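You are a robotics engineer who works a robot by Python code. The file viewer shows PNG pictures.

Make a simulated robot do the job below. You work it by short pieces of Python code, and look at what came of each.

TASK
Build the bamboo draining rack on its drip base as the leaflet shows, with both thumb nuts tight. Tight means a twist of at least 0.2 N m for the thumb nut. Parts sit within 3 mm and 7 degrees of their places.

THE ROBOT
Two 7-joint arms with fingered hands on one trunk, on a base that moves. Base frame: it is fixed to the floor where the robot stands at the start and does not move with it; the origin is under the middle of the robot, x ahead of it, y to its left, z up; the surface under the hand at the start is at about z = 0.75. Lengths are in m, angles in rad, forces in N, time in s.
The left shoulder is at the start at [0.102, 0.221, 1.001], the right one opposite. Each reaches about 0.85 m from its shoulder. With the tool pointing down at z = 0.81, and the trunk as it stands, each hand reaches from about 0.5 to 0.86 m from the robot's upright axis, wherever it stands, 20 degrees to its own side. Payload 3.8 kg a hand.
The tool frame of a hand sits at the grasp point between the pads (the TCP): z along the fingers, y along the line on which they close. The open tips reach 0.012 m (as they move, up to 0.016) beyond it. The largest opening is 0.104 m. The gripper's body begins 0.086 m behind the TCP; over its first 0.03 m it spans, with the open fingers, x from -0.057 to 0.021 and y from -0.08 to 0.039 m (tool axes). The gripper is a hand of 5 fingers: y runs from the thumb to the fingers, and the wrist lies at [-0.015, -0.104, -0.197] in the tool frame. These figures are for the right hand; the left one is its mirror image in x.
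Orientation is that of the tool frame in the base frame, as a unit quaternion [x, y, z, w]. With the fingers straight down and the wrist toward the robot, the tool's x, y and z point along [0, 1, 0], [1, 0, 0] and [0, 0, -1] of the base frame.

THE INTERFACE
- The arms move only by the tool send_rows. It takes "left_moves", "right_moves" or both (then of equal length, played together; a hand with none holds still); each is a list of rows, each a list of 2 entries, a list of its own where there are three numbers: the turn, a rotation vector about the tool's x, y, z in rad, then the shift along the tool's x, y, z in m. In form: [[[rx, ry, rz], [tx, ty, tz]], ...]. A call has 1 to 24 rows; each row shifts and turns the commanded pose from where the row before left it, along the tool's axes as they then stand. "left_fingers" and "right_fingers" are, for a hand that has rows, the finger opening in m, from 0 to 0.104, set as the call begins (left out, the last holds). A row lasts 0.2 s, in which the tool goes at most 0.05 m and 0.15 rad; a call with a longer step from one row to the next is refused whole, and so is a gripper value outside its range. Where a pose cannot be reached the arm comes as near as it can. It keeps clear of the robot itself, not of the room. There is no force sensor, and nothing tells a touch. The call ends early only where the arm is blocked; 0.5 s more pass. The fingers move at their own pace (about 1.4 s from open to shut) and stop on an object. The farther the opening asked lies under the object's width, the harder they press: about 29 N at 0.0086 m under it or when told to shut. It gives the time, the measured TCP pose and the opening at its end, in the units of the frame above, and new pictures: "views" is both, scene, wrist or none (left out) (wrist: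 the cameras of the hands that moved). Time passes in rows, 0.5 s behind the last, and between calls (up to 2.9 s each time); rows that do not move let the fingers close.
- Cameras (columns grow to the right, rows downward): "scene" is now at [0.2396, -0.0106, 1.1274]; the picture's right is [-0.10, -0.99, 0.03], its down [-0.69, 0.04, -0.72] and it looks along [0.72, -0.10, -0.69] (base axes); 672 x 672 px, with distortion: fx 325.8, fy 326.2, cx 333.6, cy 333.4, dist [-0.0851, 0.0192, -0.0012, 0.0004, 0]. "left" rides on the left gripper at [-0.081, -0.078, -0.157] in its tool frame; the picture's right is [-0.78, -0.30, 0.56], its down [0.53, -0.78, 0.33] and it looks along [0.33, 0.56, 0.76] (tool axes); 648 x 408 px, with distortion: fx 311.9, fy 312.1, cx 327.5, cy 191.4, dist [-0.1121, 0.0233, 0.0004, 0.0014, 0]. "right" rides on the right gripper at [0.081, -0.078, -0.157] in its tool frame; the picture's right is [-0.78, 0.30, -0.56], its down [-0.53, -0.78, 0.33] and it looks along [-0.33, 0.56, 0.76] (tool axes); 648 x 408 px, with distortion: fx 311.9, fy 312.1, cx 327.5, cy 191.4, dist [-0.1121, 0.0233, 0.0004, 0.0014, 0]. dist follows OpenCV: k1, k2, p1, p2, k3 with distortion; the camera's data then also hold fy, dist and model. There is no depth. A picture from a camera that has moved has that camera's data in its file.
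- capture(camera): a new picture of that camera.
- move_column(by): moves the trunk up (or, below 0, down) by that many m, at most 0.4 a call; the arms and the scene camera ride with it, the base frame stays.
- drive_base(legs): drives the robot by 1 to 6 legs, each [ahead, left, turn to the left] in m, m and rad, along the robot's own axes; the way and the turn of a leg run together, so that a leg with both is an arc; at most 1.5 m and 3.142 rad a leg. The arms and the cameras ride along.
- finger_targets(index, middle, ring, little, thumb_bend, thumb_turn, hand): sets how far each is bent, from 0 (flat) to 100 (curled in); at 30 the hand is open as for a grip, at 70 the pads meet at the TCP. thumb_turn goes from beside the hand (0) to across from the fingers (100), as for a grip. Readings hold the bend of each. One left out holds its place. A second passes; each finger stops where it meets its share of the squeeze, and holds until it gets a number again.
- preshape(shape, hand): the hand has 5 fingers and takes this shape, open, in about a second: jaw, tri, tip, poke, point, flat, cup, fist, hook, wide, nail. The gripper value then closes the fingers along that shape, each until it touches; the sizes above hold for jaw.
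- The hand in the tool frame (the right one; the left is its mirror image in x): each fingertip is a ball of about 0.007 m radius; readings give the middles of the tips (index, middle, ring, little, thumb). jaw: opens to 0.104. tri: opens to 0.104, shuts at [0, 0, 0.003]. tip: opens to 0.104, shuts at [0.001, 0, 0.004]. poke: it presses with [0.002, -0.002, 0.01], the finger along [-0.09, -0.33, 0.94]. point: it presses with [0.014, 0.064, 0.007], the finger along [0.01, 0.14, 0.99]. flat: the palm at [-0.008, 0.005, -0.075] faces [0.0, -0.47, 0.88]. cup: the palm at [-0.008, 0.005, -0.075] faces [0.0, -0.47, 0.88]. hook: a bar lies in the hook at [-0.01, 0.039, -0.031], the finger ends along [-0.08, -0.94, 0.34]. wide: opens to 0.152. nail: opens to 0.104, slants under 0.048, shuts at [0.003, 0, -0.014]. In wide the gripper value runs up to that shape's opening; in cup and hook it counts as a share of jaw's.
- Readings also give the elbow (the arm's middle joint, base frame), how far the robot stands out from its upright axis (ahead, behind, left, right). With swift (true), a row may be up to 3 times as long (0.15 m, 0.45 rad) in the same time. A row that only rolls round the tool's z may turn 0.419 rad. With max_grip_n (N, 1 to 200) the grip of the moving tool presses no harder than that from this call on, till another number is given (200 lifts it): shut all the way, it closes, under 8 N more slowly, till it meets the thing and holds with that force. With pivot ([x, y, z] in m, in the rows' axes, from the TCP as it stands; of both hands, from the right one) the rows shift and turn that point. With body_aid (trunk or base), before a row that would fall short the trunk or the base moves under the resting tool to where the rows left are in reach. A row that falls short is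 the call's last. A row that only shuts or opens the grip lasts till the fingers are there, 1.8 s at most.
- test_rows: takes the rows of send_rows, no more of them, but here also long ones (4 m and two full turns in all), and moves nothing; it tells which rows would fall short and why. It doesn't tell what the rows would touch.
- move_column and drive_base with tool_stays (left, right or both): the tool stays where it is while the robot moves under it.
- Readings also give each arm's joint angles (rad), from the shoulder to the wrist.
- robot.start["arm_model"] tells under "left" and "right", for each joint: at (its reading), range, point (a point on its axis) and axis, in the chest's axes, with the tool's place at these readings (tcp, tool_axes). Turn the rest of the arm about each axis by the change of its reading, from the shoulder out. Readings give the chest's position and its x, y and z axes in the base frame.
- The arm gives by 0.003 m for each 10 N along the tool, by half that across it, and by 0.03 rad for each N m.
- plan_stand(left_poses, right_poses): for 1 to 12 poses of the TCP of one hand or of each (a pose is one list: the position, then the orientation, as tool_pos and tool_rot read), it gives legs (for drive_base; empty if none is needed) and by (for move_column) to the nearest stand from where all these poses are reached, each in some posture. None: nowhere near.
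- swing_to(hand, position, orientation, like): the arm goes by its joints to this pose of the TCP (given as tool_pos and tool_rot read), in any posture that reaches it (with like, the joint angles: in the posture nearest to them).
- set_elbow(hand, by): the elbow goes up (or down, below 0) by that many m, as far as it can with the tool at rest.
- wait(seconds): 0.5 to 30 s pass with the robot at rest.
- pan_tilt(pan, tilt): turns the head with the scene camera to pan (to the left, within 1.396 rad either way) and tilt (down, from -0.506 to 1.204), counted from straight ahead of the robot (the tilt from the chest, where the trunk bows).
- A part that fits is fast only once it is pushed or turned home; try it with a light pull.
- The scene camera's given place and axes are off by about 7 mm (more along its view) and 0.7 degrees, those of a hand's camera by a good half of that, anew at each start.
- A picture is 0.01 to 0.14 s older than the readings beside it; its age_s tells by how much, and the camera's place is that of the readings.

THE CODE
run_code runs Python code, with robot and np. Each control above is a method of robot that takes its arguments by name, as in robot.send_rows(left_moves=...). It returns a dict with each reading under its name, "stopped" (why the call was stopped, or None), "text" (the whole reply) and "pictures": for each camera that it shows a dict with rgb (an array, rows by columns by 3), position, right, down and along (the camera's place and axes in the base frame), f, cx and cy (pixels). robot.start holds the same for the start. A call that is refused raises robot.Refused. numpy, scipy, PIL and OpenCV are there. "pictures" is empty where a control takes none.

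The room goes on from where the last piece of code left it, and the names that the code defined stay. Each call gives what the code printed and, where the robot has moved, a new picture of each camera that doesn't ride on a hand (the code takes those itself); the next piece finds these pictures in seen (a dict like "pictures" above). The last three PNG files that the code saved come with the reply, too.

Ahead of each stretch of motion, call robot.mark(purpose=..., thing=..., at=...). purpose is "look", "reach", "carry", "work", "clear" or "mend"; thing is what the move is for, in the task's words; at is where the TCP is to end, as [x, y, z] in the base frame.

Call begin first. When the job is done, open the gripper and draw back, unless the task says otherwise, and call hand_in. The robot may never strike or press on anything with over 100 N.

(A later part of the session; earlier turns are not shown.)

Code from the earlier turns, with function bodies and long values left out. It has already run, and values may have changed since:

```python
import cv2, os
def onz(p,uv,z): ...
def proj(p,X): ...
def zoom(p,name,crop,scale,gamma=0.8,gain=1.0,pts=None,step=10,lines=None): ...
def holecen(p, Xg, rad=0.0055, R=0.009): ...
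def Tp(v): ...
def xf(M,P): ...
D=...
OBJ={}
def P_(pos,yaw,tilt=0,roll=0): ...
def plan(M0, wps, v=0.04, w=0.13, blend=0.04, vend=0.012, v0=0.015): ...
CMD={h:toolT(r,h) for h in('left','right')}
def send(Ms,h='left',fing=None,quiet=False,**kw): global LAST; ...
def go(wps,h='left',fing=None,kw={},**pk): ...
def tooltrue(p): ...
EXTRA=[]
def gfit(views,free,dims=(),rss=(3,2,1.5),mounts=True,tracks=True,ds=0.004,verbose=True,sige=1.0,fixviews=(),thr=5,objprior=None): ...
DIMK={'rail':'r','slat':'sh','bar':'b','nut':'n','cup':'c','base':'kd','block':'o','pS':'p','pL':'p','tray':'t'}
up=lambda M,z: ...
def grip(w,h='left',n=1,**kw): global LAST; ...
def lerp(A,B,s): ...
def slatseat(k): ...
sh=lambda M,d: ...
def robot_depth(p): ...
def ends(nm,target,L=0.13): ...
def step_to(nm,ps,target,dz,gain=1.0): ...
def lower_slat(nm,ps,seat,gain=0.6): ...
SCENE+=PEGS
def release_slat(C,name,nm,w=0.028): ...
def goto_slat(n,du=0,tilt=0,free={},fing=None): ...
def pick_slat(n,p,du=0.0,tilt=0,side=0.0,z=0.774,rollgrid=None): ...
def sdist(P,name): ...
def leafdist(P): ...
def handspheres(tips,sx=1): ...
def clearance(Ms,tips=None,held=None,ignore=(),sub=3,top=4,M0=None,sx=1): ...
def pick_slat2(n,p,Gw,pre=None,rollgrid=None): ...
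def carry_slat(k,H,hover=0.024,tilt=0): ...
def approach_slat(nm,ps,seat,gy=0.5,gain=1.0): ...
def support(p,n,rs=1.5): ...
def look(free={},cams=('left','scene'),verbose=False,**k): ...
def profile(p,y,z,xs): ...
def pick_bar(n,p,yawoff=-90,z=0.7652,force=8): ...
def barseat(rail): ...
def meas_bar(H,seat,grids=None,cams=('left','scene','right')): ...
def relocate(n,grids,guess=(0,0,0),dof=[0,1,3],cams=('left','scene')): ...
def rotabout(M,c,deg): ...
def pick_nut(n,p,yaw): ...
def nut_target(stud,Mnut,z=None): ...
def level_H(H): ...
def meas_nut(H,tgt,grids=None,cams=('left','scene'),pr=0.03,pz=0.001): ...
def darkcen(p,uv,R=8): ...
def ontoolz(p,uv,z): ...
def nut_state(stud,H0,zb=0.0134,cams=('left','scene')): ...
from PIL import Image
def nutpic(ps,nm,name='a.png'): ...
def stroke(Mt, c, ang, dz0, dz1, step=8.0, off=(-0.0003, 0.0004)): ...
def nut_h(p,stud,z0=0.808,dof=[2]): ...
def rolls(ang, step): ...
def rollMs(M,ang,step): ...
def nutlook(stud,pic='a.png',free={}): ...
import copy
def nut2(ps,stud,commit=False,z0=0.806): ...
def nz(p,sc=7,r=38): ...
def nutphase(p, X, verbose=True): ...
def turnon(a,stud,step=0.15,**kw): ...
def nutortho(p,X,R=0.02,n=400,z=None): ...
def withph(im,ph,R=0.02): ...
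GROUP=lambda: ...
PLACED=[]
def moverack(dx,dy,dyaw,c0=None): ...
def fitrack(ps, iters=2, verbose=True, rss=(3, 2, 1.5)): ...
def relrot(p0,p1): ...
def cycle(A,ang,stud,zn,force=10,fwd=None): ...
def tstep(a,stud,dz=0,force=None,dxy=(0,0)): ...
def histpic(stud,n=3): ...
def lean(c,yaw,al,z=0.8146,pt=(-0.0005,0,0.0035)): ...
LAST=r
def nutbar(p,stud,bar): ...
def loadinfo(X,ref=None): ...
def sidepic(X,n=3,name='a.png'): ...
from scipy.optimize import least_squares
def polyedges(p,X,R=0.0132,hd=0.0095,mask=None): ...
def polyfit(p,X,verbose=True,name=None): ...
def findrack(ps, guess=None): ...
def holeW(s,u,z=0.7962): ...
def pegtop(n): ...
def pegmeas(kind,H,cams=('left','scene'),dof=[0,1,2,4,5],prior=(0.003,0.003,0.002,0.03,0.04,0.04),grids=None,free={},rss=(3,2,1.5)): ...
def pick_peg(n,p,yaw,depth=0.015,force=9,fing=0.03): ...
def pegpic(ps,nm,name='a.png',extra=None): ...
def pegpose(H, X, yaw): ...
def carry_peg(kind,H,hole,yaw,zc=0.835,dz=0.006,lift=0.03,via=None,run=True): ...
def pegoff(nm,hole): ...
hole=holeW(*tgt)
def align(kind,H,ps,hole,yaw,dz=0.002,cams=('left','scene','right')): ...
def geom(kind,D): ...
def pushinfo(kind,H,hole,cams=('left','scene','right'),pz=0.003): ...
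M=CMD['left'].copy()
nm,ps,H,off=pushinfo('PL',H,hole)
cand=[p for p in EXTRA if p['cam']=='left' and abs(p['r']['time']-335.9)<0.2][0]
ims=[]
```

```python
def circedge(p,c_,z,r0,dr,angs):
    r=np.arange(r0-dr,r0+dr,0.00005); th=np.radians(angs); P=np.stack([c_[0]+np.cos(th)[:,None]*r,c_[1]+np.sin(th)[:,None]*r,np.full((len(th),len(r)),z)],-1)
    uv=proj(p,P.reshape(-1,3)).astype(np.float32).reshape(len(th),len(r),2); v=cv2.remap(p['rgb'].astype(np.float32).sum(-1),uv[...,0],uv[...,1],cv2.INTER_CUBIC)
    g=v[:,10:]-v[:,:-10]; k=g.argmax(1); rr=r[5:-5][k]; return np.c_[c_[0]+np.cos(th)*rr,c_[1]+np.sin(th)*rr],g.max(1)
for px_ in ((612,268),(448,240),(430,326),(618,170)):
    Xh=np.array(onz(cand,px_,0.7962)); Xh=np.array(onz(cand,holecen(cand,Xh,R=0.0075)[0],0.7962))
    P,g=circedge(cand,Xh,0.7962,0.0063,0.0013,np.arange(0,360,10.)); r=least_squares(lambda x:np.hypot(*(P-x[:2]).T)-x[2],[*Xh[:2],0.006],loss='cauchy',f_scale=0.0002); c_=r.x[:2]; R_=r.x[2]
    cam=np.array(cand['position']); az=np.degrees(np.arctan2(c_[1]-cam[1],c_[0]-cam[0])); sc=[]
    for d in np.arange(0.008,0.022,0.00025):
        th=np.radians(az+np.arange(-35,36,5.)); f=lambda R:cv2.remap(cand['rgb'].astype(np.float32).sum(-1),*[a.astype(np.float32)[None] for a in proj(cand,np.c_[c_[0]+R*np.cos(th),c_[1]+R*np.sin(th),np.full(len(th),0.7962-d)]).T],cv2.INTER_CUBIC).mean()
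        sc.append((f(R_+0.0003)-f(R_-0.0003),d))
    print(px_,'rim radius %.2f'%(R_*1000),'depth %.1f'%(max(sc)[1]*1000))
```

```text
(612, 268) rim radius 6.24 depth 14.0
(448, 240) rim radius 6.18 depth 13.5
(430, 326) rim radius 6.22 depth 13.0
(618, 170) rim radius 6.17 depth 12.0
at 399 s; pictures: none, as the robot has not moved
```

```python
robot.mark(purpose='mend',thing='long peg',at=[float(v) for v in CMD['left'][:3,3]])
grip(0.03,n=1,max_grip_n=9)
Mt=tooltrue(ps[0]); H=np.linalg.inv(Mt)@Tp(OBJ[nm][1])
nm,ps,H=pegmeas('PL',H,cams=('left','scene','right'),prior=(0.002,0.002,0.003,0.03,0.06,0.06),grids={4:np.radians(np.arange(-2,6.1,1)),5:np.radians(np.arange(-2,4.1,1))},rss=(4,3,2,1.5)); off=pegoff(nm,hole)
pegpic(ps,nm)
```

```text
t 400.5 stopped None | p [ 0.7513 -0.2353  0.8687] yaw -89.77 pitch -1.49 roll -0.12 | dev mm [2.  0.5 1.5] rot mrad [-1.   1.6  2.1] | w 0.03 elbow [0.5886, 0.1352, 1.1503] q [1.894, 0.602, -1.969, 1.422, 2.213, -0.731, -0.761]
[[-0.0004, 0.0221, 0.0037], [0.0081, -0.0048, -0.0468], [0.0249, -0.0072, -0.0555], [0.0354, -0.0083, -0.0621], [0.0001, -0.0227, 0.0031]]
  tool p [ 0.749  -0.2367  0.868 ] yaw -89.80 pitch -1.88 roll 0.02 | in hand bottom [-2.  -4.1 87.6] top [ -1.6  -0.7 -22.4] | world bottom [ 0.7471 -0.2354  0.7804] tilt [ 0.18 -0.09] [(0.84, 148), (0.95, 146), (0.92, 139)]
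   lower end - hole mm [ -0.71  -0.18 -15.85]
at 401 s; pictures: scene, a.png
```

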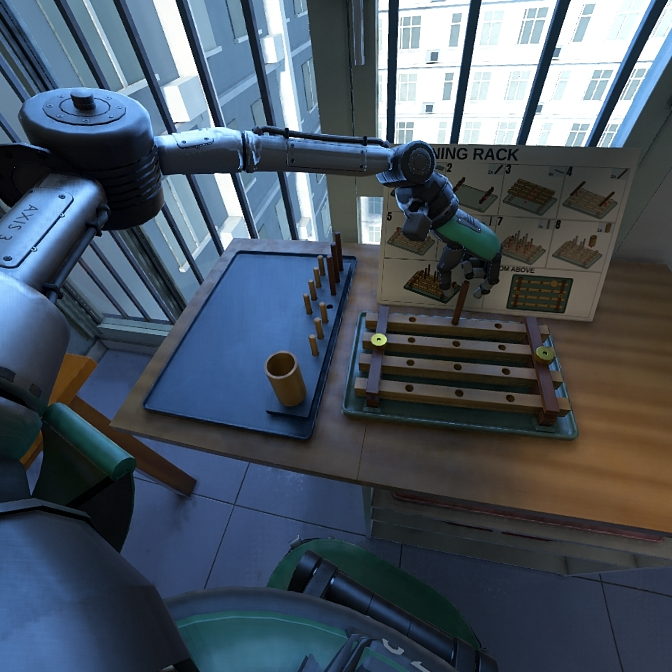

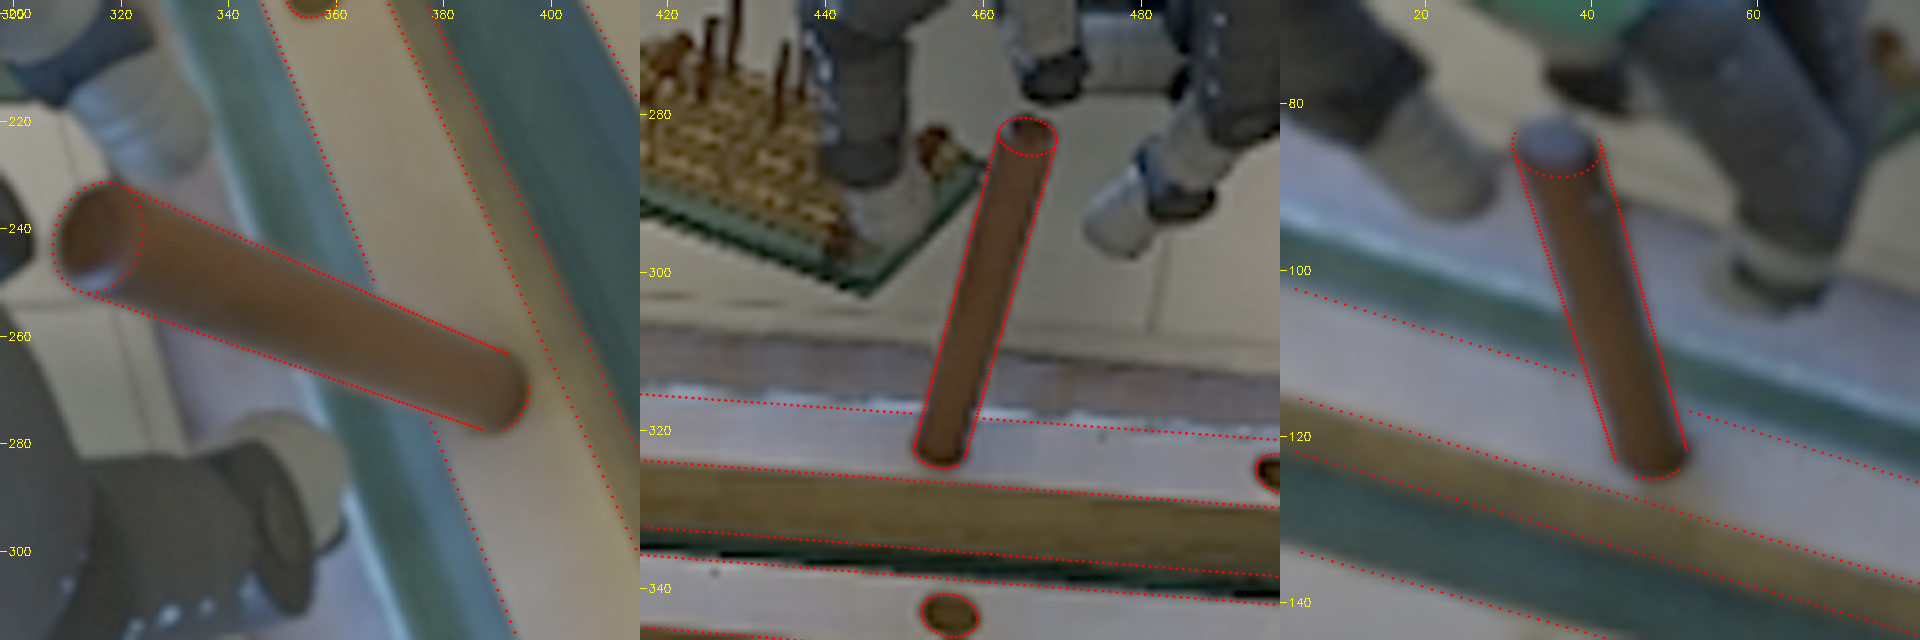

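```python
robot.mark(purpose='work',thing='long peg',at=[float(v) for v in (CMD['left'][:3,3]+[0,0,0.006])])
M=sh(CMD['left'],[-0.0013,0.0003,0])
send([M],fing=0.0,max_grip_n=4,quiet=True); grip(0.0,max_grip_n=4)
send([up(M,0.002),up(M,0.004),up(M,0.006),up(M,0.007)],quiet=True)
H2=H.copy(); H2[2,3]+=0.003
nm,ps,H=pegmeas('PL',H2,cams=('left','scene','right'),prior=(0.002,0.002,0.005,0.03,0.04,0.04),grids={2:np.arange(-0.004,0.0041,0.001)}); off=pegoff(nm,hole)
print('   true-cmd',np.round((tooltrue(ps[0])-CMD['left'])[:3,3]*1000,1))
pegpic(ps,nm)
```

```text
["left joints allow a turn about the tool's z of: [1.222, -0.524]"]
t 402.7 stopped None | p [ 0.7498 -0.235   0.8676] yaw -89.65 pitch -1.49 roll -0.12 | dev mm [1.8 0.5 0.4] rot mrad [-1.   1.6  4.1] | w 0.0081 elbow [0.5855, 0.1378, 1.1481] q [1.895, 0.606, -1.97, 1.429, 2.211, -0.73, -0.759]
[[-0.0013, 0.0124, 0.0045], [0.0079, -0.0039, -0.0509], [0.0251, -0.0065, -0.0579], [0.0358, -0.0077, -0.064], [0.0, -0.0099, 0.0028]]
["left joints allow a turn about the tool's z of: [1.222, -0.524]"]
  tool p [ 0.7484 -0.2356  0.875 ] yaw -89.69 pitch -1.85 roll -0.11 | in hand bottom [-0.8 -2.9 87.1] top [ -0.8   2.4 -22.8] | world bottom [ 0.7474 -0.2355  0.7879] tilt [0.11 0.93] [(0.83, 127), (0.95, 114), (0.91, 78)]
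   lower end - hole mm [-0.39 -0.49 -8.32]
   true-cmd [ 0.4 -0.1  0.9]
at 404 s; pictures: scene, a.png
```

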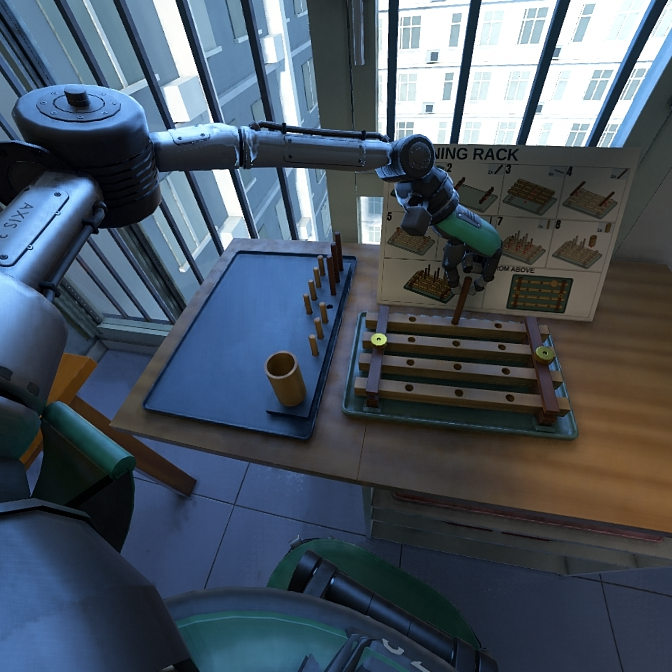

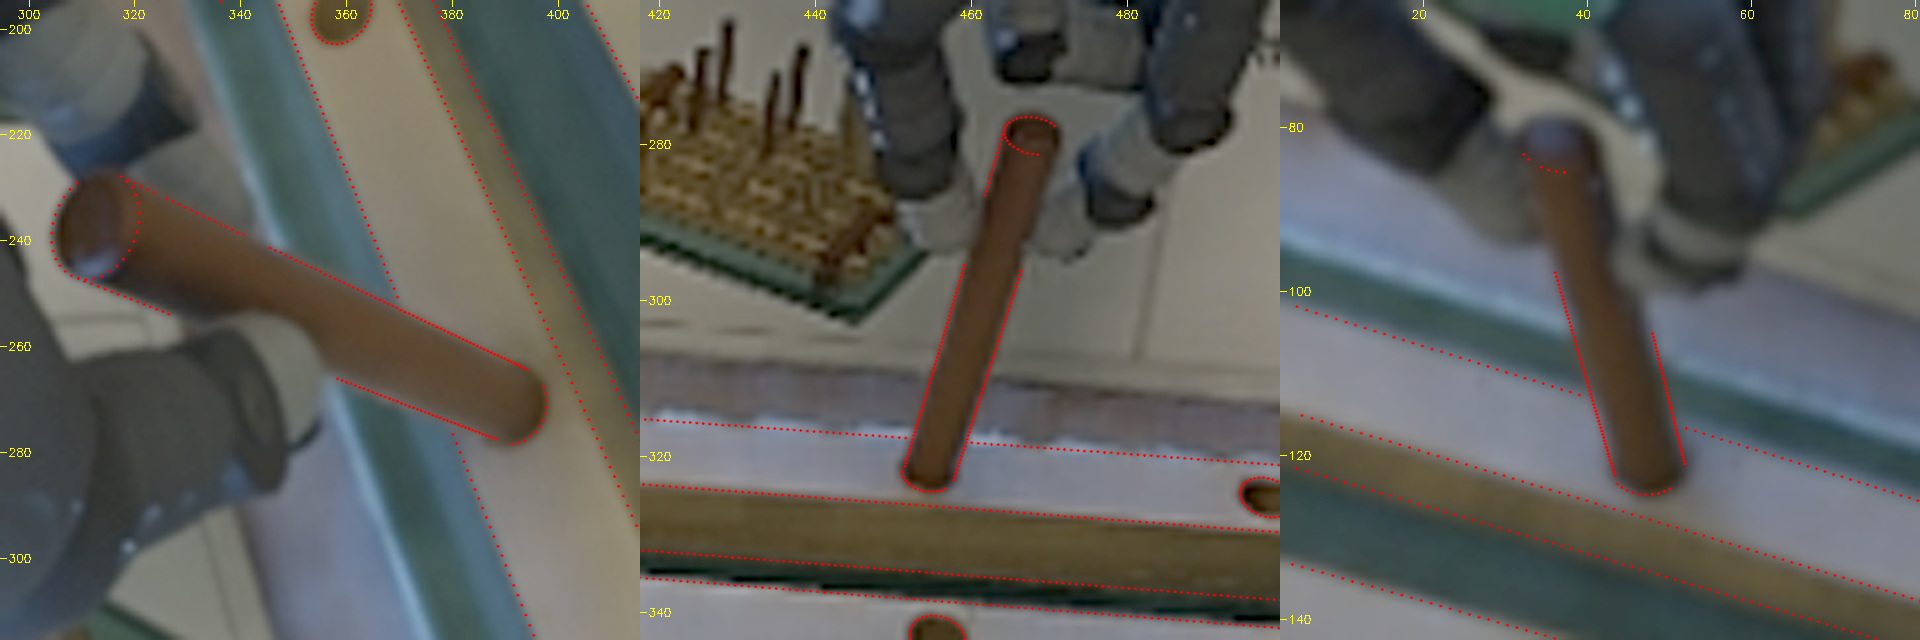

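```python
DIMK['PL']='P'; DIMK['PS']='P'
pv=[p for p in EXTRA if abs(p['r']['time']-393.6)<0.05]; print([p['cam'] for p in pv]); nm0=pv[0]['objs'][-1]; D['nobot']=0; sav=OBJ[nm0][1].copy()
for L0 in (0.106,0.110):
    D['PL']=L0; OBJ[nm0][1]=sav.copy(); OBJ[nm0][1][2]+=0.110-L0
    gfit(pv,{nm0:[0,1,2,4,5]},dims=('PL',),mounts=False,tracks=False,ds=0.001,thr=3,rss=(3,2,1.5,1.2),verbose=False); print(L0,D['PL'],OBJ[nm0][1][:3],[support(p,nm0) for p in pv])
D['PL']=0.110; D['nobot']=1; OBJ[nm0][1]=sav
ims=[]
for p in pv:
    uv=proj(p,sav[:3]); ims.append(cv2.resize(zoom(p,None,(int(uv[0])-16,int(uv[1])-18,int(uv[0])+16,int(uv[1])+14),14,gamma=0.6,gain=1.2),(448,448)))
Image.fromarray(np.hstack(ims)).save('a.png')
```

```text
['left', 'scene', 'right']
0.106 0.10862863171569674 [ 0.7475 -0.2321  0.8019] [(0.88, 138), (0.93, 134), (0.96, 102)]
0.11 0.10954850335897158 [ 0.7475 -0.2322  0.8012] [(0.87, 143), (0.95, 136), (0.97, 105)]
at 404 s; pictures: a.png
```

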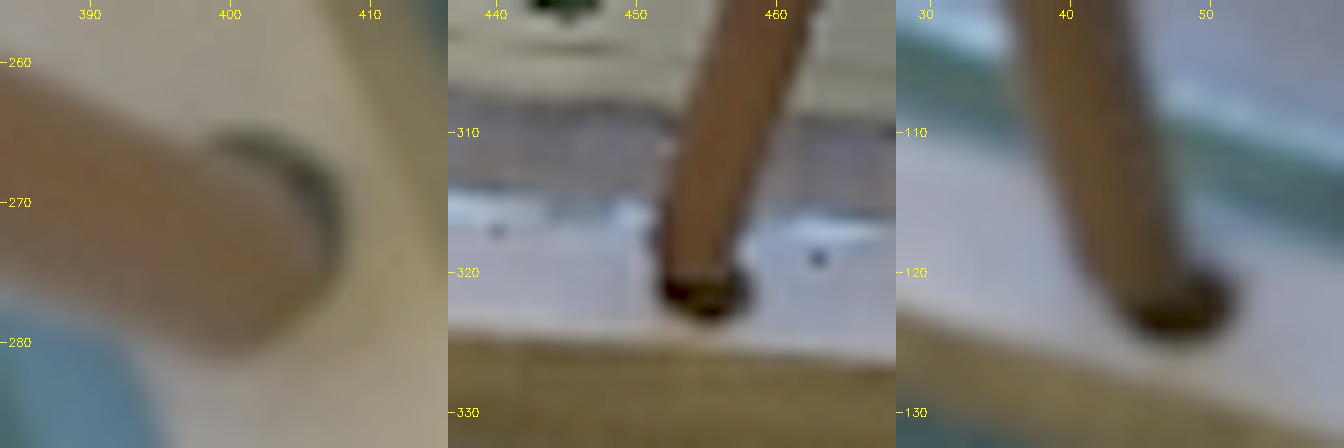

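```python
robot.mark(purpose='work',thing='long peg',at=[float(v) for v in (CMD['left'][:3,3]-[0,0,0.008])])
M=CMD['left'].copy(); U=sh(M,[0.0002,0.0008,0.0115])
send(plan(M,[U],v=0.004,vend=0.002,v0=0.002),fing=0.0,max_grip_n=10,quiet=True)
nm,ps,H=pegmeas('PL',H,cams=('left','scene','right'),prior=(0.003,0.003,0.001,0.03,0.04,0.04)); off=pegoff(nm,hole)
hole=hole+[-0.0006,-0.0002,0]; off=pegoff(nm,hole)
def insert(kind,H,off,hole,push=0.0035,depth=0.016,cams=('left','scene','right')):
    C1=sh(CMD['left'],[-off[0],-off[1],-0.0003]); C2=sh(C1,[0,0,-(off[2]+0.004)]); C3=sh(C1,[0,0,-(off[2]+depth+push)])
    send([C1]+plan(C1,[C2],v=0.0025,vend=0.0025,v0=0.0015)+plan(C2,[C3],v=0.005,vend=0.002,v0=0.003),quiet=True)
    return pushinfo(kind,H,hole,cams)
if np.hypot(*off[:2])<0.002:
    nm,ps,H,off=insert('PL',H,off,hole,push=0.004)
pegpic(ps,nm)
```

```text
["left joints allow a turn about the tool's z of: [1.222, -0.524]"]
  tool p [ 0.7474 -0.2341  0.8868] yaw -89.67 pitch -1.89 roll -0.00 | in hand bottom [-1.7 -3.4 87.1] top [ -1.5   2.8 -22.8] | world bottom [ 0.7457 -0.2335  0.7996] tilt [0.11 1.35] [(0.84, 126), (0.95, 120), (0.95, 76)]
   lower end - hole mm [-2.12  1.65  3.44]
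   lower end - hole mm [-1.52  1.85  3.44]
at 405 s; pictures: scene, a.png
```

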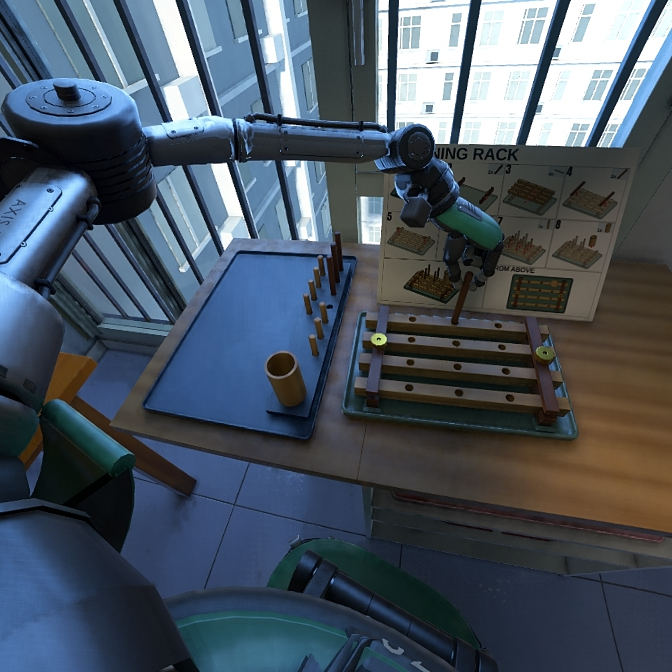

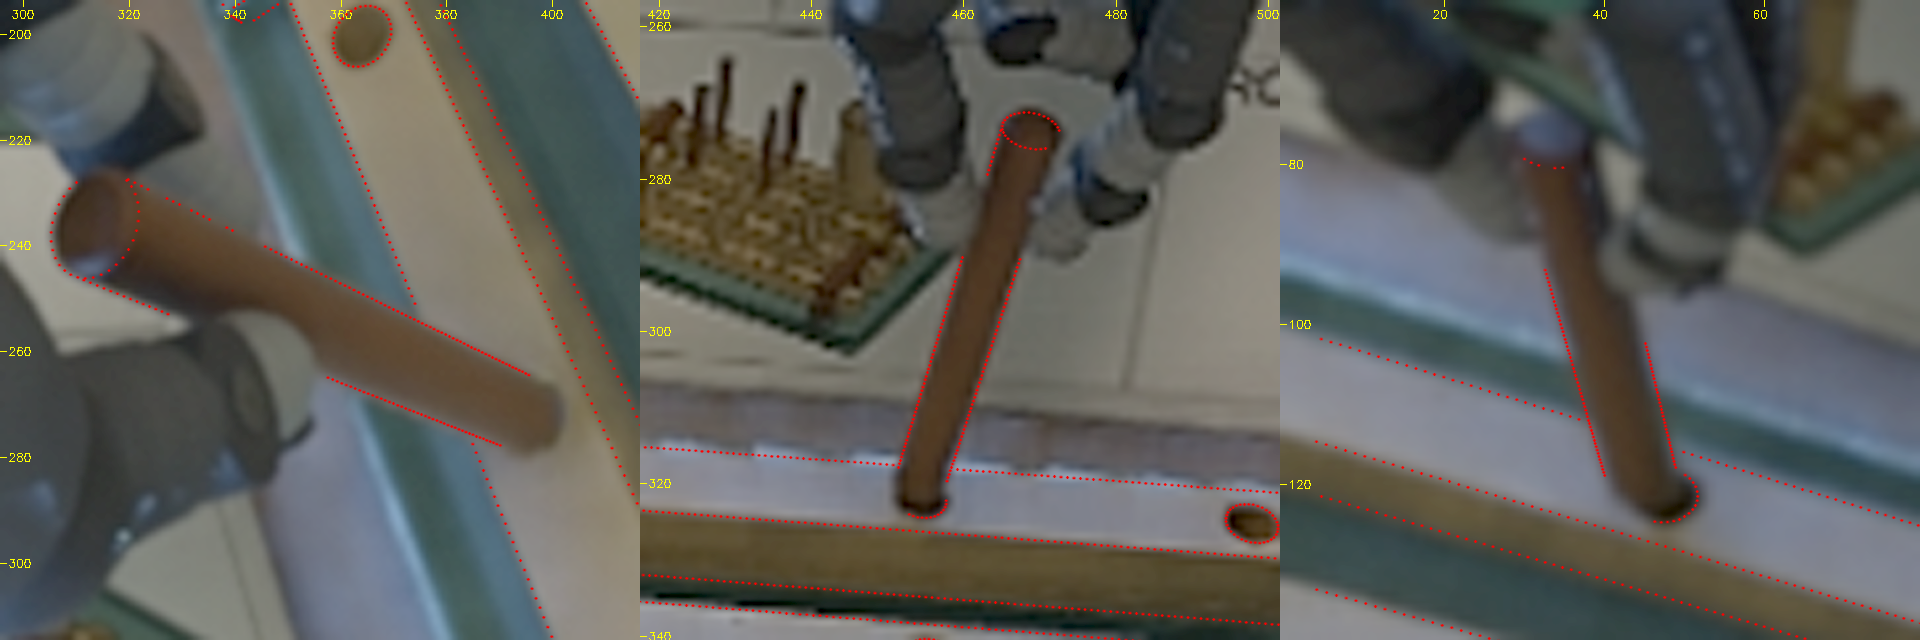

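```python
nm,ps,H,off=insert('PL',H,off*[0.8,0.7,1],hole,push=0.004)
pegpic(ps,nm)
```

```text
["left joints allow a turn about the tool's z of: [1.222, -0.349]"]
  tool p [ 0.752  -0.2359  0.8624] yaw -89.67 pitch -2.02 roll -0.10 | in hand bottom [-4.7 -5.2 87. ] top [ -4.2   1.8 -22.8] | world bottom [ 0.7471 -0.2339  0.7753] tilt [0.38 1.59] [(0.13, 83), (1.0, 85), (0.35, 60)]
   lower end - hole mm [  0.02   0.95 -20.92]
   true-cmd [2.6 0.1 0.5] [[-3.1, 4.8, 2.3], [0.4, -1.5, 1.7]]
at 407 s; pictures: scene, a.png
```

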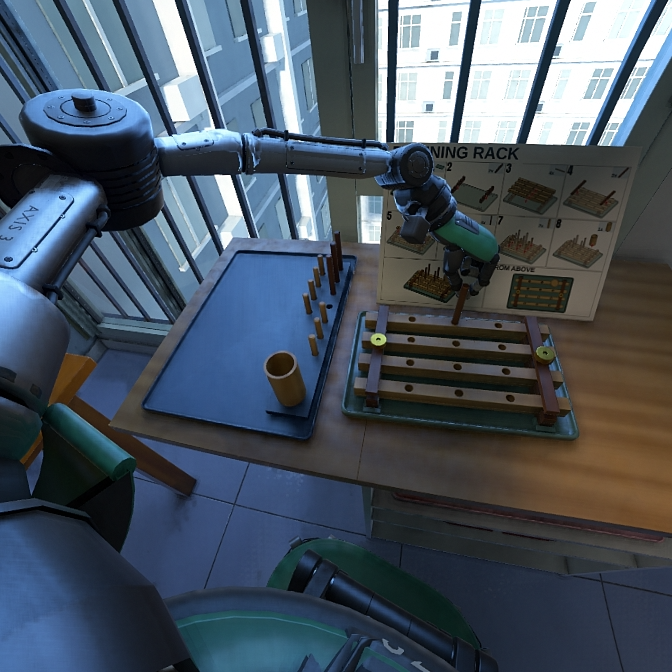

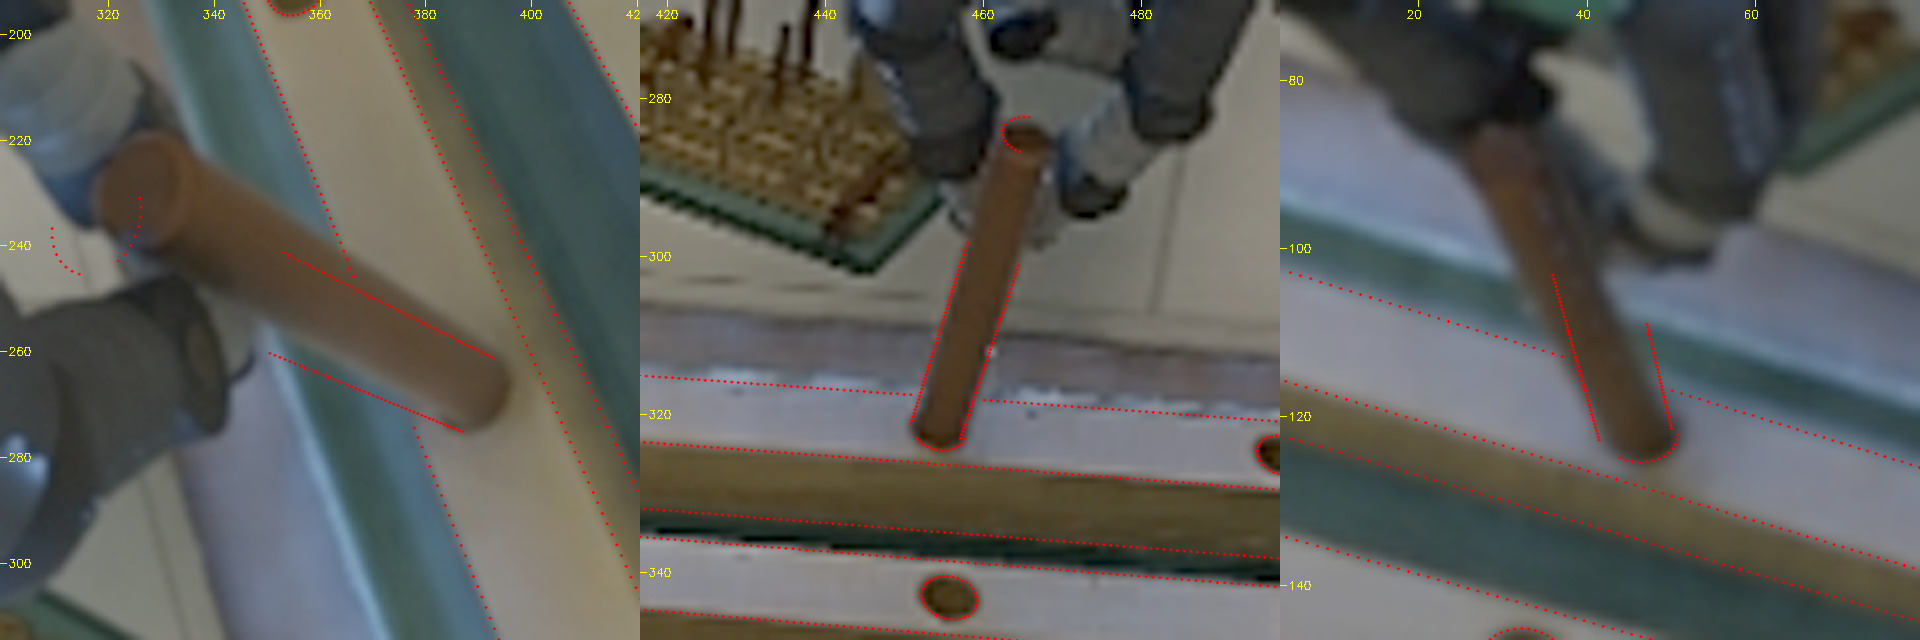

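```python
robot.mark(purpose='work',thing='long peg',at=[0.7485,-0.2345,0.899])
M=CMD['left'].copy()
U=P_((0.7474+0.0012-0.0003,-0.2354+0.0014+0.0003,0.8904+0.0095+0.006),-90)
send([M,M]+plan(M,[U],v=0.015,vend=0.005,v0=0.006),fing=0.03,quiet=True)
grip(0.0,max_grip_n=12)
OBJ['Q1']=['PL',np.array([0.7471,-0.2354,0.7804,0,0,0.])]; SCENE.append('Q1'); PLACED.append('Q1')
ps=look({'Q1':[0,1,2,4,5]},cams=('left','scene','right'),objprior=[0.001,0.001,0.002,0.02,0.03,0.03]); print(pegtop('Q1'))
print('tips - top',np.round((xf(tooltrue(ps[0]),np.array(LAST['left_fingertips'])[[0,4]])-pegtop('Q1'))*1000,1))
pegpic(ps,'Q1')
```

```text
["left joints allow a turn about the tool's z of: [1.222, -0.698]"]
t 411.3 stopped None | p [ 0.7498 -0.2333  0.9054] yaw -89.77 pitch -0.34 roll 0.11 | dev mm [ 1.5  0.4 -0.5] rot mrad [-6. -2.  4.] | w 0.0002 elbow [0.5872, 0.1401, 1.1693] q [1.969, 0.618, -1.951, 1.45, 2.199, -0.805, -0.7]
[[-0.0016, 0.0049, 0.003], [0.0087, -0.0048, -0.0468], [0.0248, -0.007, -0.055], [0.0377, -0.0078, -0.0623], [-0.0004, -0.0071, 0.0029]]
  tool true p [ 0.7475 -0.2332  0.9057] yaw -89.76 pitch -0.62 roll 0.02
   Q1 [ 0.7472 -0.2354  0.7788] [0.   0.4  0.06] support [(0.84, 119), (0.93, 135), (1.0, 114)]
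[ 0.748  -0.2356  0.8888]
tips - top [[-2.  -2.6 13.9]
 [-0.9  9.4 13.9]]
at 411 s; pictures: scene, a.png
```

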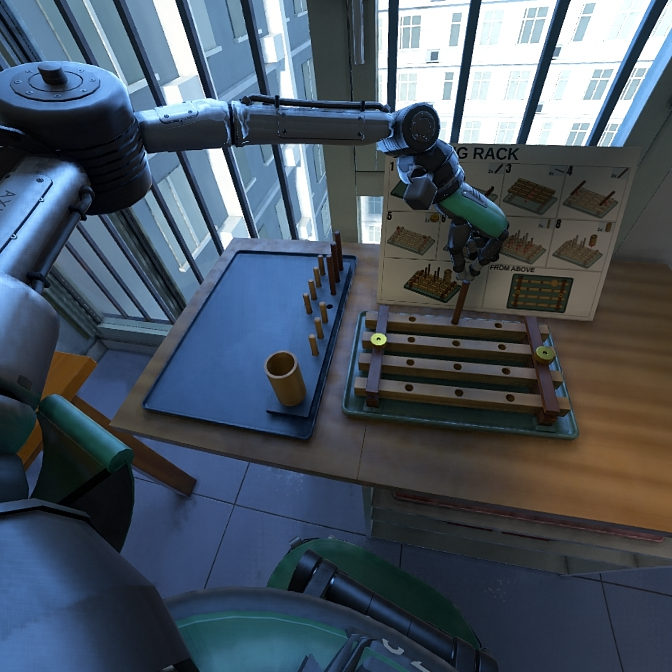

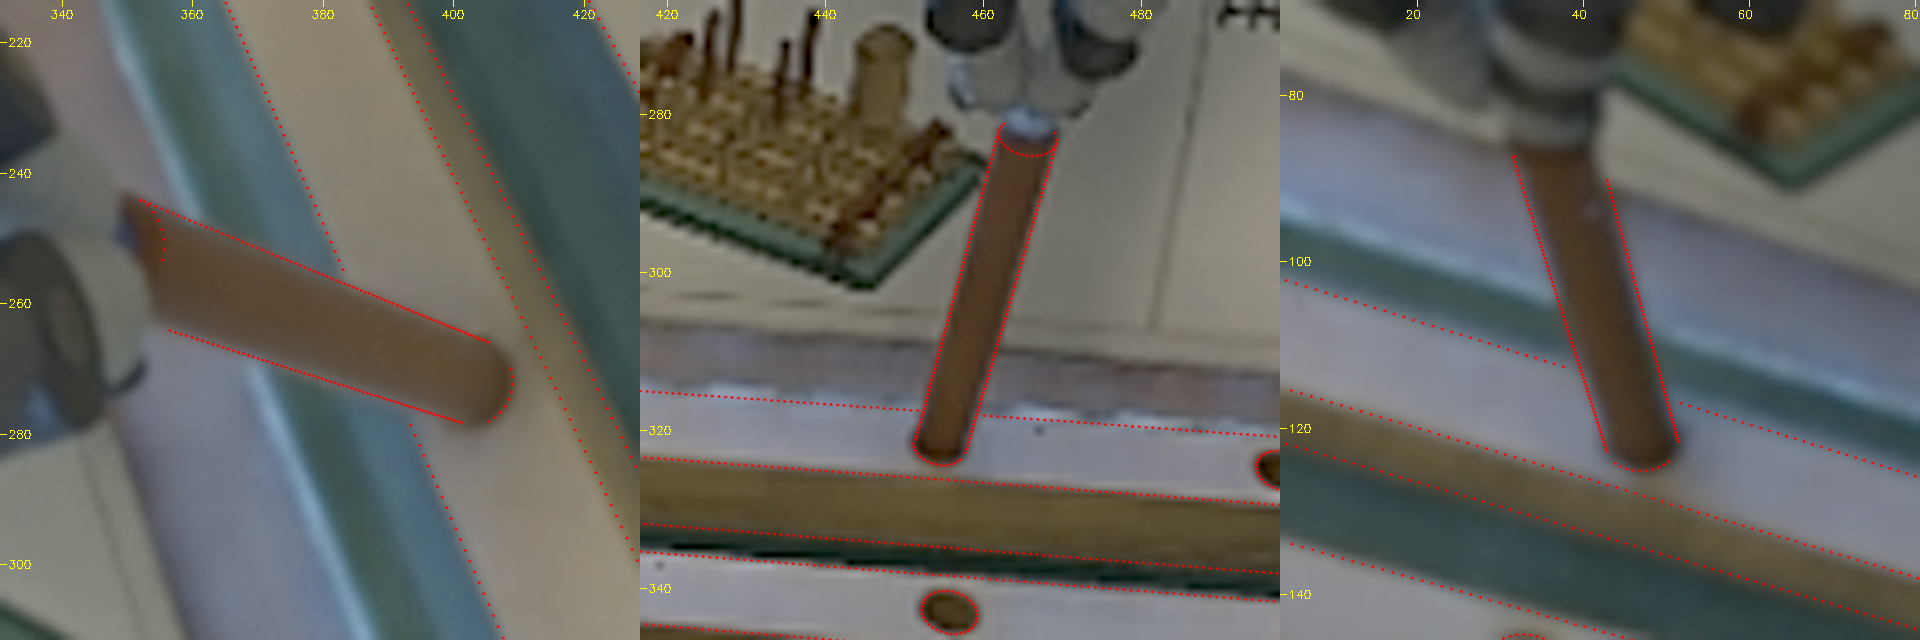

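```python
M=CMD['left'].copy(); C1=sh(M,[0.0004,-0.0028,-0.003]); C2=sh(C1,[0,0,-0.0125])
send([lerp(M,C1,0.5),C1]+plan(C1,[C2],v=0.003,vend=0.002,v0=0.002),quiet=True)
OBJ['Q1'][1][2]=0.7804
ps=look({'Q1':[0,1,4,5]},cams=('left','scene','right'),objprior=[0.001,0.001,0.002,0.02,0.03,0.03]); print(pegtop('Q1'))
print('tips - top',np.round((xf(tooltrue(ps[0]),np.array(LAST['left_fingertips'])[[0,4]])-pegtop('Q1'))*1000,1),'true-cmd',np.round((tooltrue(ps[0])-CMD['left'])[:3,3]*1000,1),LAST['left_fingertips'])
pegpic(ps,'Q1')
```

```text
["left joints allow a turn about the tool's z of: [1.222, -0.524]"]
  tool true p [ 0.748  -0.238   0.8997] yaw -89.58 pitch -1.06 roll 0.24
   Q1 [ 0.7473 -0.2356  0.7804] [ 0.   -0.15  0.93] support [(0.83, 107), (0.99, 116), (0.97, 101)]
[ 0.747  -0.2374  0.8904]
tips - top [[-2.  -1.3  5.2]
 [ 1.5  7.2  5.6]] true-cmd [-0.7 -1.5  9.3] [[-0.0029, 0.0006, 0.0041], [0.0086, -0.0037, -0.0519], [0.0251, -0.006, -0.0596], [0.0371, -0.0074, -0.066], [0.0006, -0.0079, 0.0036]]
at 413 s; pictures: scene, a.png
```

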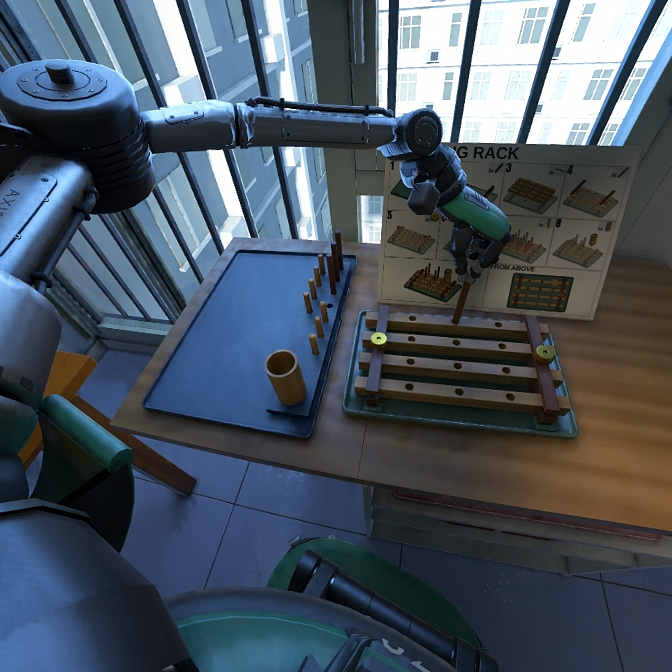

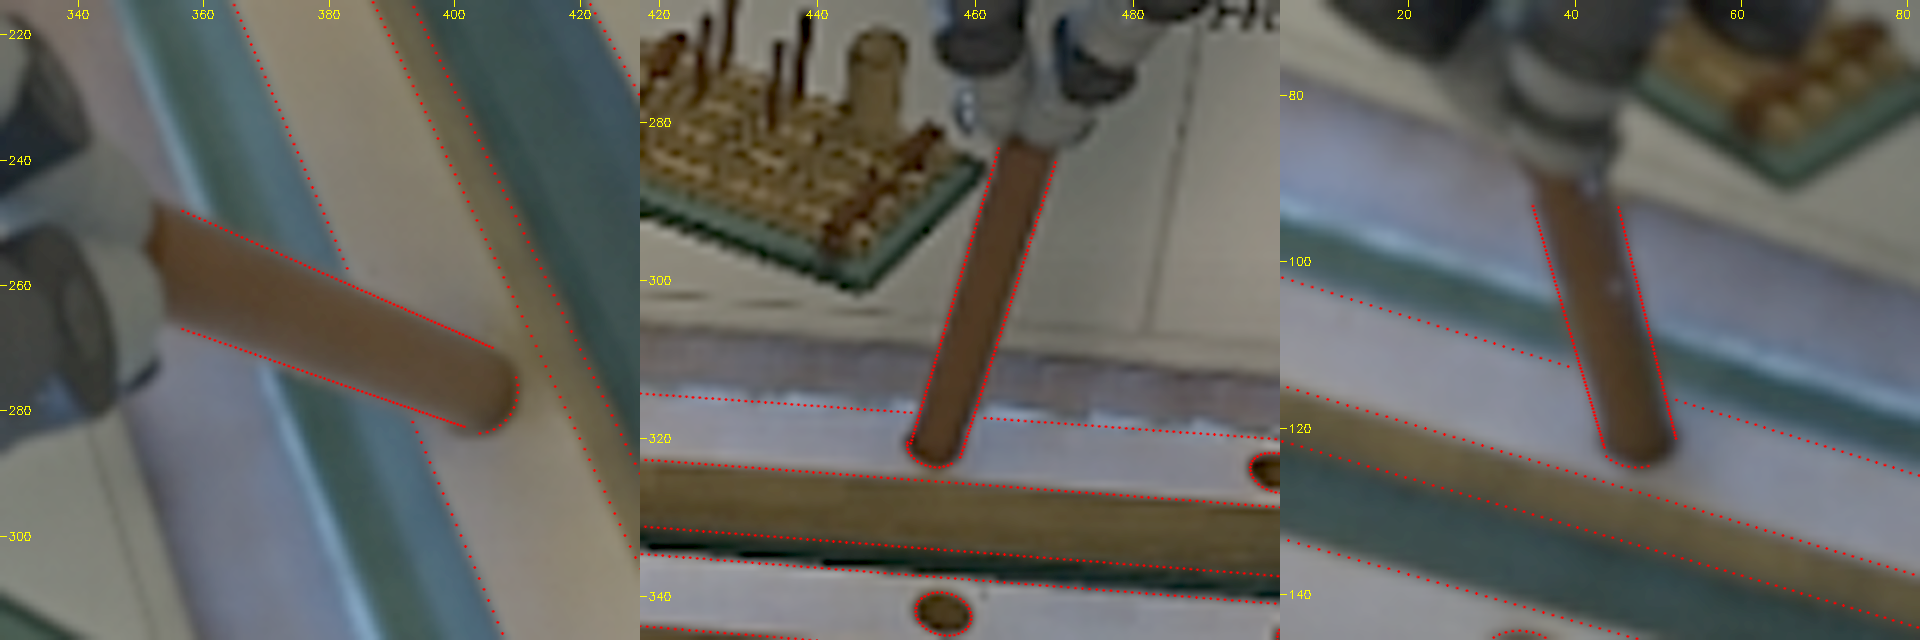

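```python
M=CMD['left'].copy(); U=sh(M,[0,0.001,0.013])
send(plan(M,[U],v=0.005,vend=0.003,v0=0.003),quiet=True)
G=P_((0.7473+0.0007-0.0003,-0.2355+0.0001,0.8904-0.012+0.0035-0.0003),-90)
send([U]+plan(U,[G],v=0.01,vend=0.003,v0=0.004),fing=0.028,quiet=True)
ps=look({'Q1':[0,1,2,4,5]},cams=('left','scene','right'),objprior=[0.001,0.001,0.002,0.02,0.03,0.03]); print(pegtop('Q1'))
H=np.linalg.inv(tooltrue(ps[0]))@Tp(OBJ['Q1'][1]); SCENE.remove('Q1')
grip(0.0,max_grip_n=3)
send([up(G,0.0015),up(G,0.003),up(G,0.004)],quiet=True)
H2=H.copy(); H2[2,3]+=0.002
nm,ps,H=pegmeas('PL',H2,cams=('left','scene','right'),prior=(0.002,0.002,0.005,0.03,0.04,0.04),grids={2:np.arange(-0.003,0.0031,0.001)}); off=pegoff(nm,hole)
print('   true-cmd',np.round((tooltrue(ps[0])-CMD['left'])[:3,3]*1000,1))
pegpic(ps,nm)
```

```text
["left joints allow a turn about the tool's z of: [1.222, -0.698]"]
["left joints allow a turn about the tool's z of: [1.222, -0.524]"]
  tool true p [ 0.746  -0.235   0.8819] yaw -89.75 pitch -0.61 roll 0.07
   Q1 [ 0.7474 -0.2356  0.7803] [0.   0.14 0.09] support [(0.8, 148), (0.93, 146), (0.95, 131)]
[ 0.7477 -0.2357  0.8903]
t 417.8 stopped None | p [ 0.7479 -0.2349  0.883 ] yaw -89.89 pitch -0.34 roll 0.11 | dev mm [0.2 0.5 1.4] rot mrad [-6. -2.  2.] | w 0.0025 elbow [0.5859, 0.1382, 1.1587] q [1.937, 0.609, -1.97, 1.449, 2.192, -0.763, -0.714]
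[[-0.0024, 0.0049, 0.0039], [0.0086, -0.003, -0.0489], [0.025, -0.0068, -0.0571], [0.0363, -0.008, -0.063], [0.0006, -0.0172, 0.0027]]
["left joints allow a turn about the tool's z of: [1.222, -0.524]"]
  tool p [ 0.7467 -0.235   0.8862] yaw -89.73 pitch -0.65 roll 0.07 | in hand bottom [  0.2   0.  107.4] top [ 1.4 -5.4 -2.5] | world bottom [ 0.747  -0.2363  0.7789] tilt [ 0.57 -3.49] [(0.73, 104), (0.95, 109), (0.99, 83)]
   lower end - hole mm [  0.     0.15 -17.32]
   true-cmd [-1.   0.4  0.6]
at 419 s; pictures: scene, a.png
```

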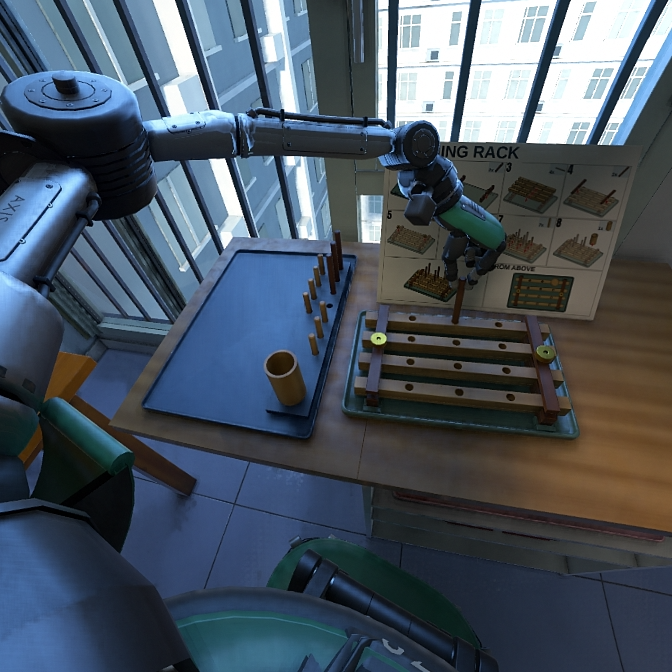

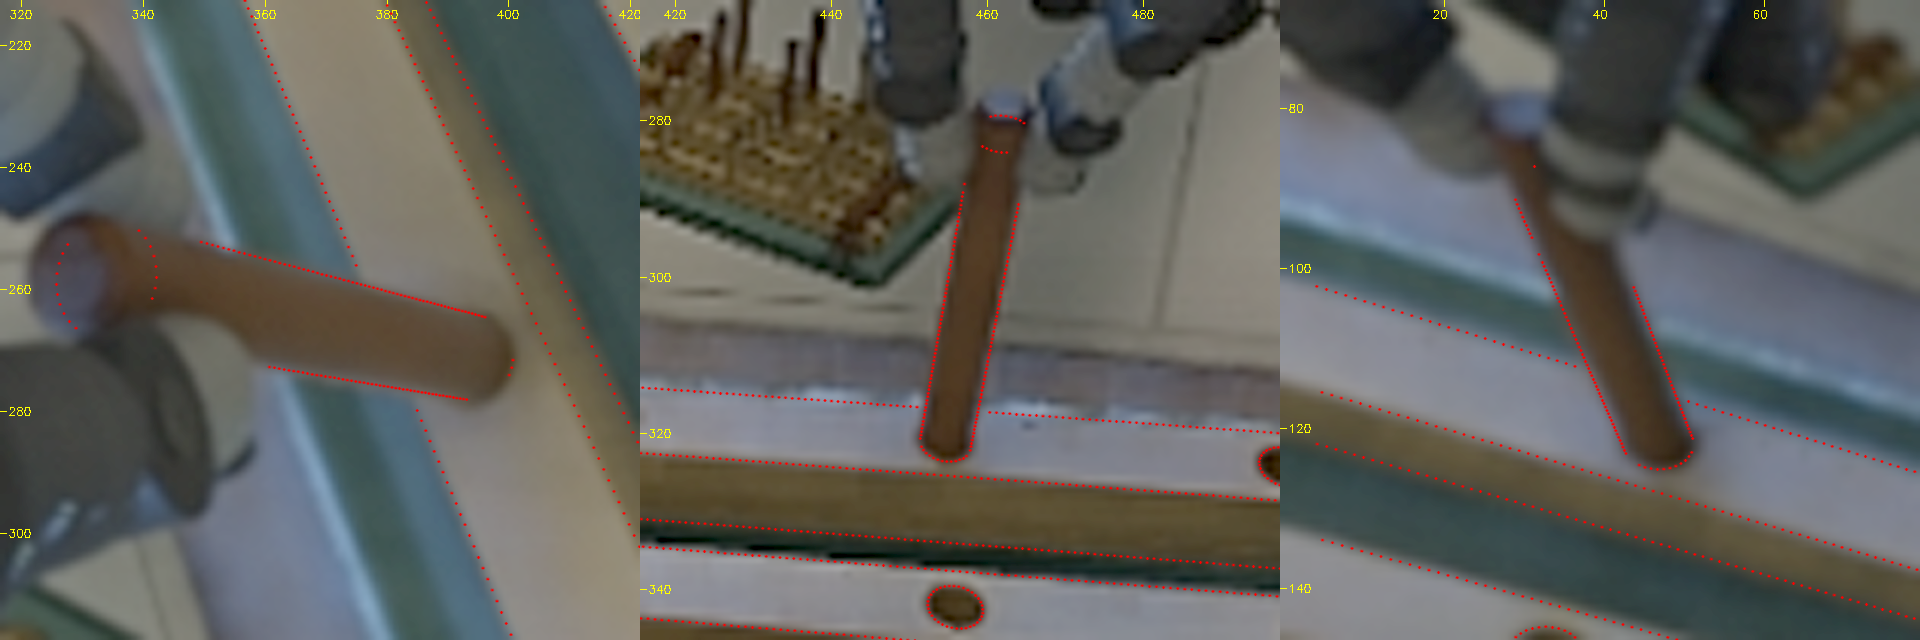

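```python
H2=H.copy(); H2[2,3]-=0.0055
nm,ps,H=pegmeas('PL',H2,cams=('left','scene','right'),prior=(0.002,0.002,0.003,0.03,0.04,0.04)); off=pegoff(nm,hole)
pegpic(ps,nm)
t=pegtop(nm); print(t)
C=sh(CMD['left'],[hole[0]-t[0],(hole[1]-t[1])*0.9,-(off[2]+0.016+0.001)])
go(C,v=0.004,vend=0.002,v0=0.003,kw=dict(quiet=True))
robot.mark(purpose='clear',thing='long peg',at=[float(v) for v in CMD['left'][:3,3]])
grip(0.032,n=1,max_grip_n=8)
OBJ['Q1']=['PL',np.array([0.7473,-0.2355,0.7803,0,0,0.])]; SCENE.append('Q1')
ps=look({'Q1':[0,1,2,4,5]},cams=('left','scene','right'),objprior=[0.001,0.001,0.003,0.02,0.05,0.05]); print(pegtop('Q1'))
pegpic(ps,'Q1','b.png')
```

```text
tool p [ 0.7468 -0.2351  0.8862] yaw -89.74 pitch -0.64 roll 0.05 | in hand bottom [  0.3  -0.1 101.9] top [ 1.4 -5.9 -8. ] | world bottom [ 0.7471 -0.2361  0.7844] tilt [ 0.5  -3.63] [(0.8, 114), (1.0, 118), (1.0, 83)]
   lower end - hole mm [  0.     0.07 -11.85]
[ 0.7481 -0.2291  0.8941]
["left joints allow a turn about the tool's z of: [1.222, -0.524]"]
t 421.4 stopped None | p [ 0.7475 -0.2419  0.8806] yaw -89.89 pitch -0.34 roll 0.11 | dev mm [ 0.7 -0.8  0.2] rot mrad [-6. -2.  2.] | w 0.0321 elbow [0.5859, 0.1313, 1.1603] q [1.953, 0.581, -1.995, 1.435, 2.222, -0.749, -0.719]
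[[-0.0001, 0.0233, 0.0036], [0.009, -0.0042, -0.0479], [0.0236, -0.0072, -0.0561], [0.0367, -0.0081, -0.0633], [-0.0002, -0.0251, 0.0028]]
  tool true p [ 0.7462 -0.242   0.8803] yaw -89.76 pitch -0.59 roll 0.06
   Q1 [ 0.747  -0.2356  0.7805] [ 0.    0.18 -0.06] support [(0.84, 139), (0.93, 148), (0.93, 138)]
[ 0.7473 -0.2355  0.8905]
at 421 s; pictures: scene, a.png, b.png
```

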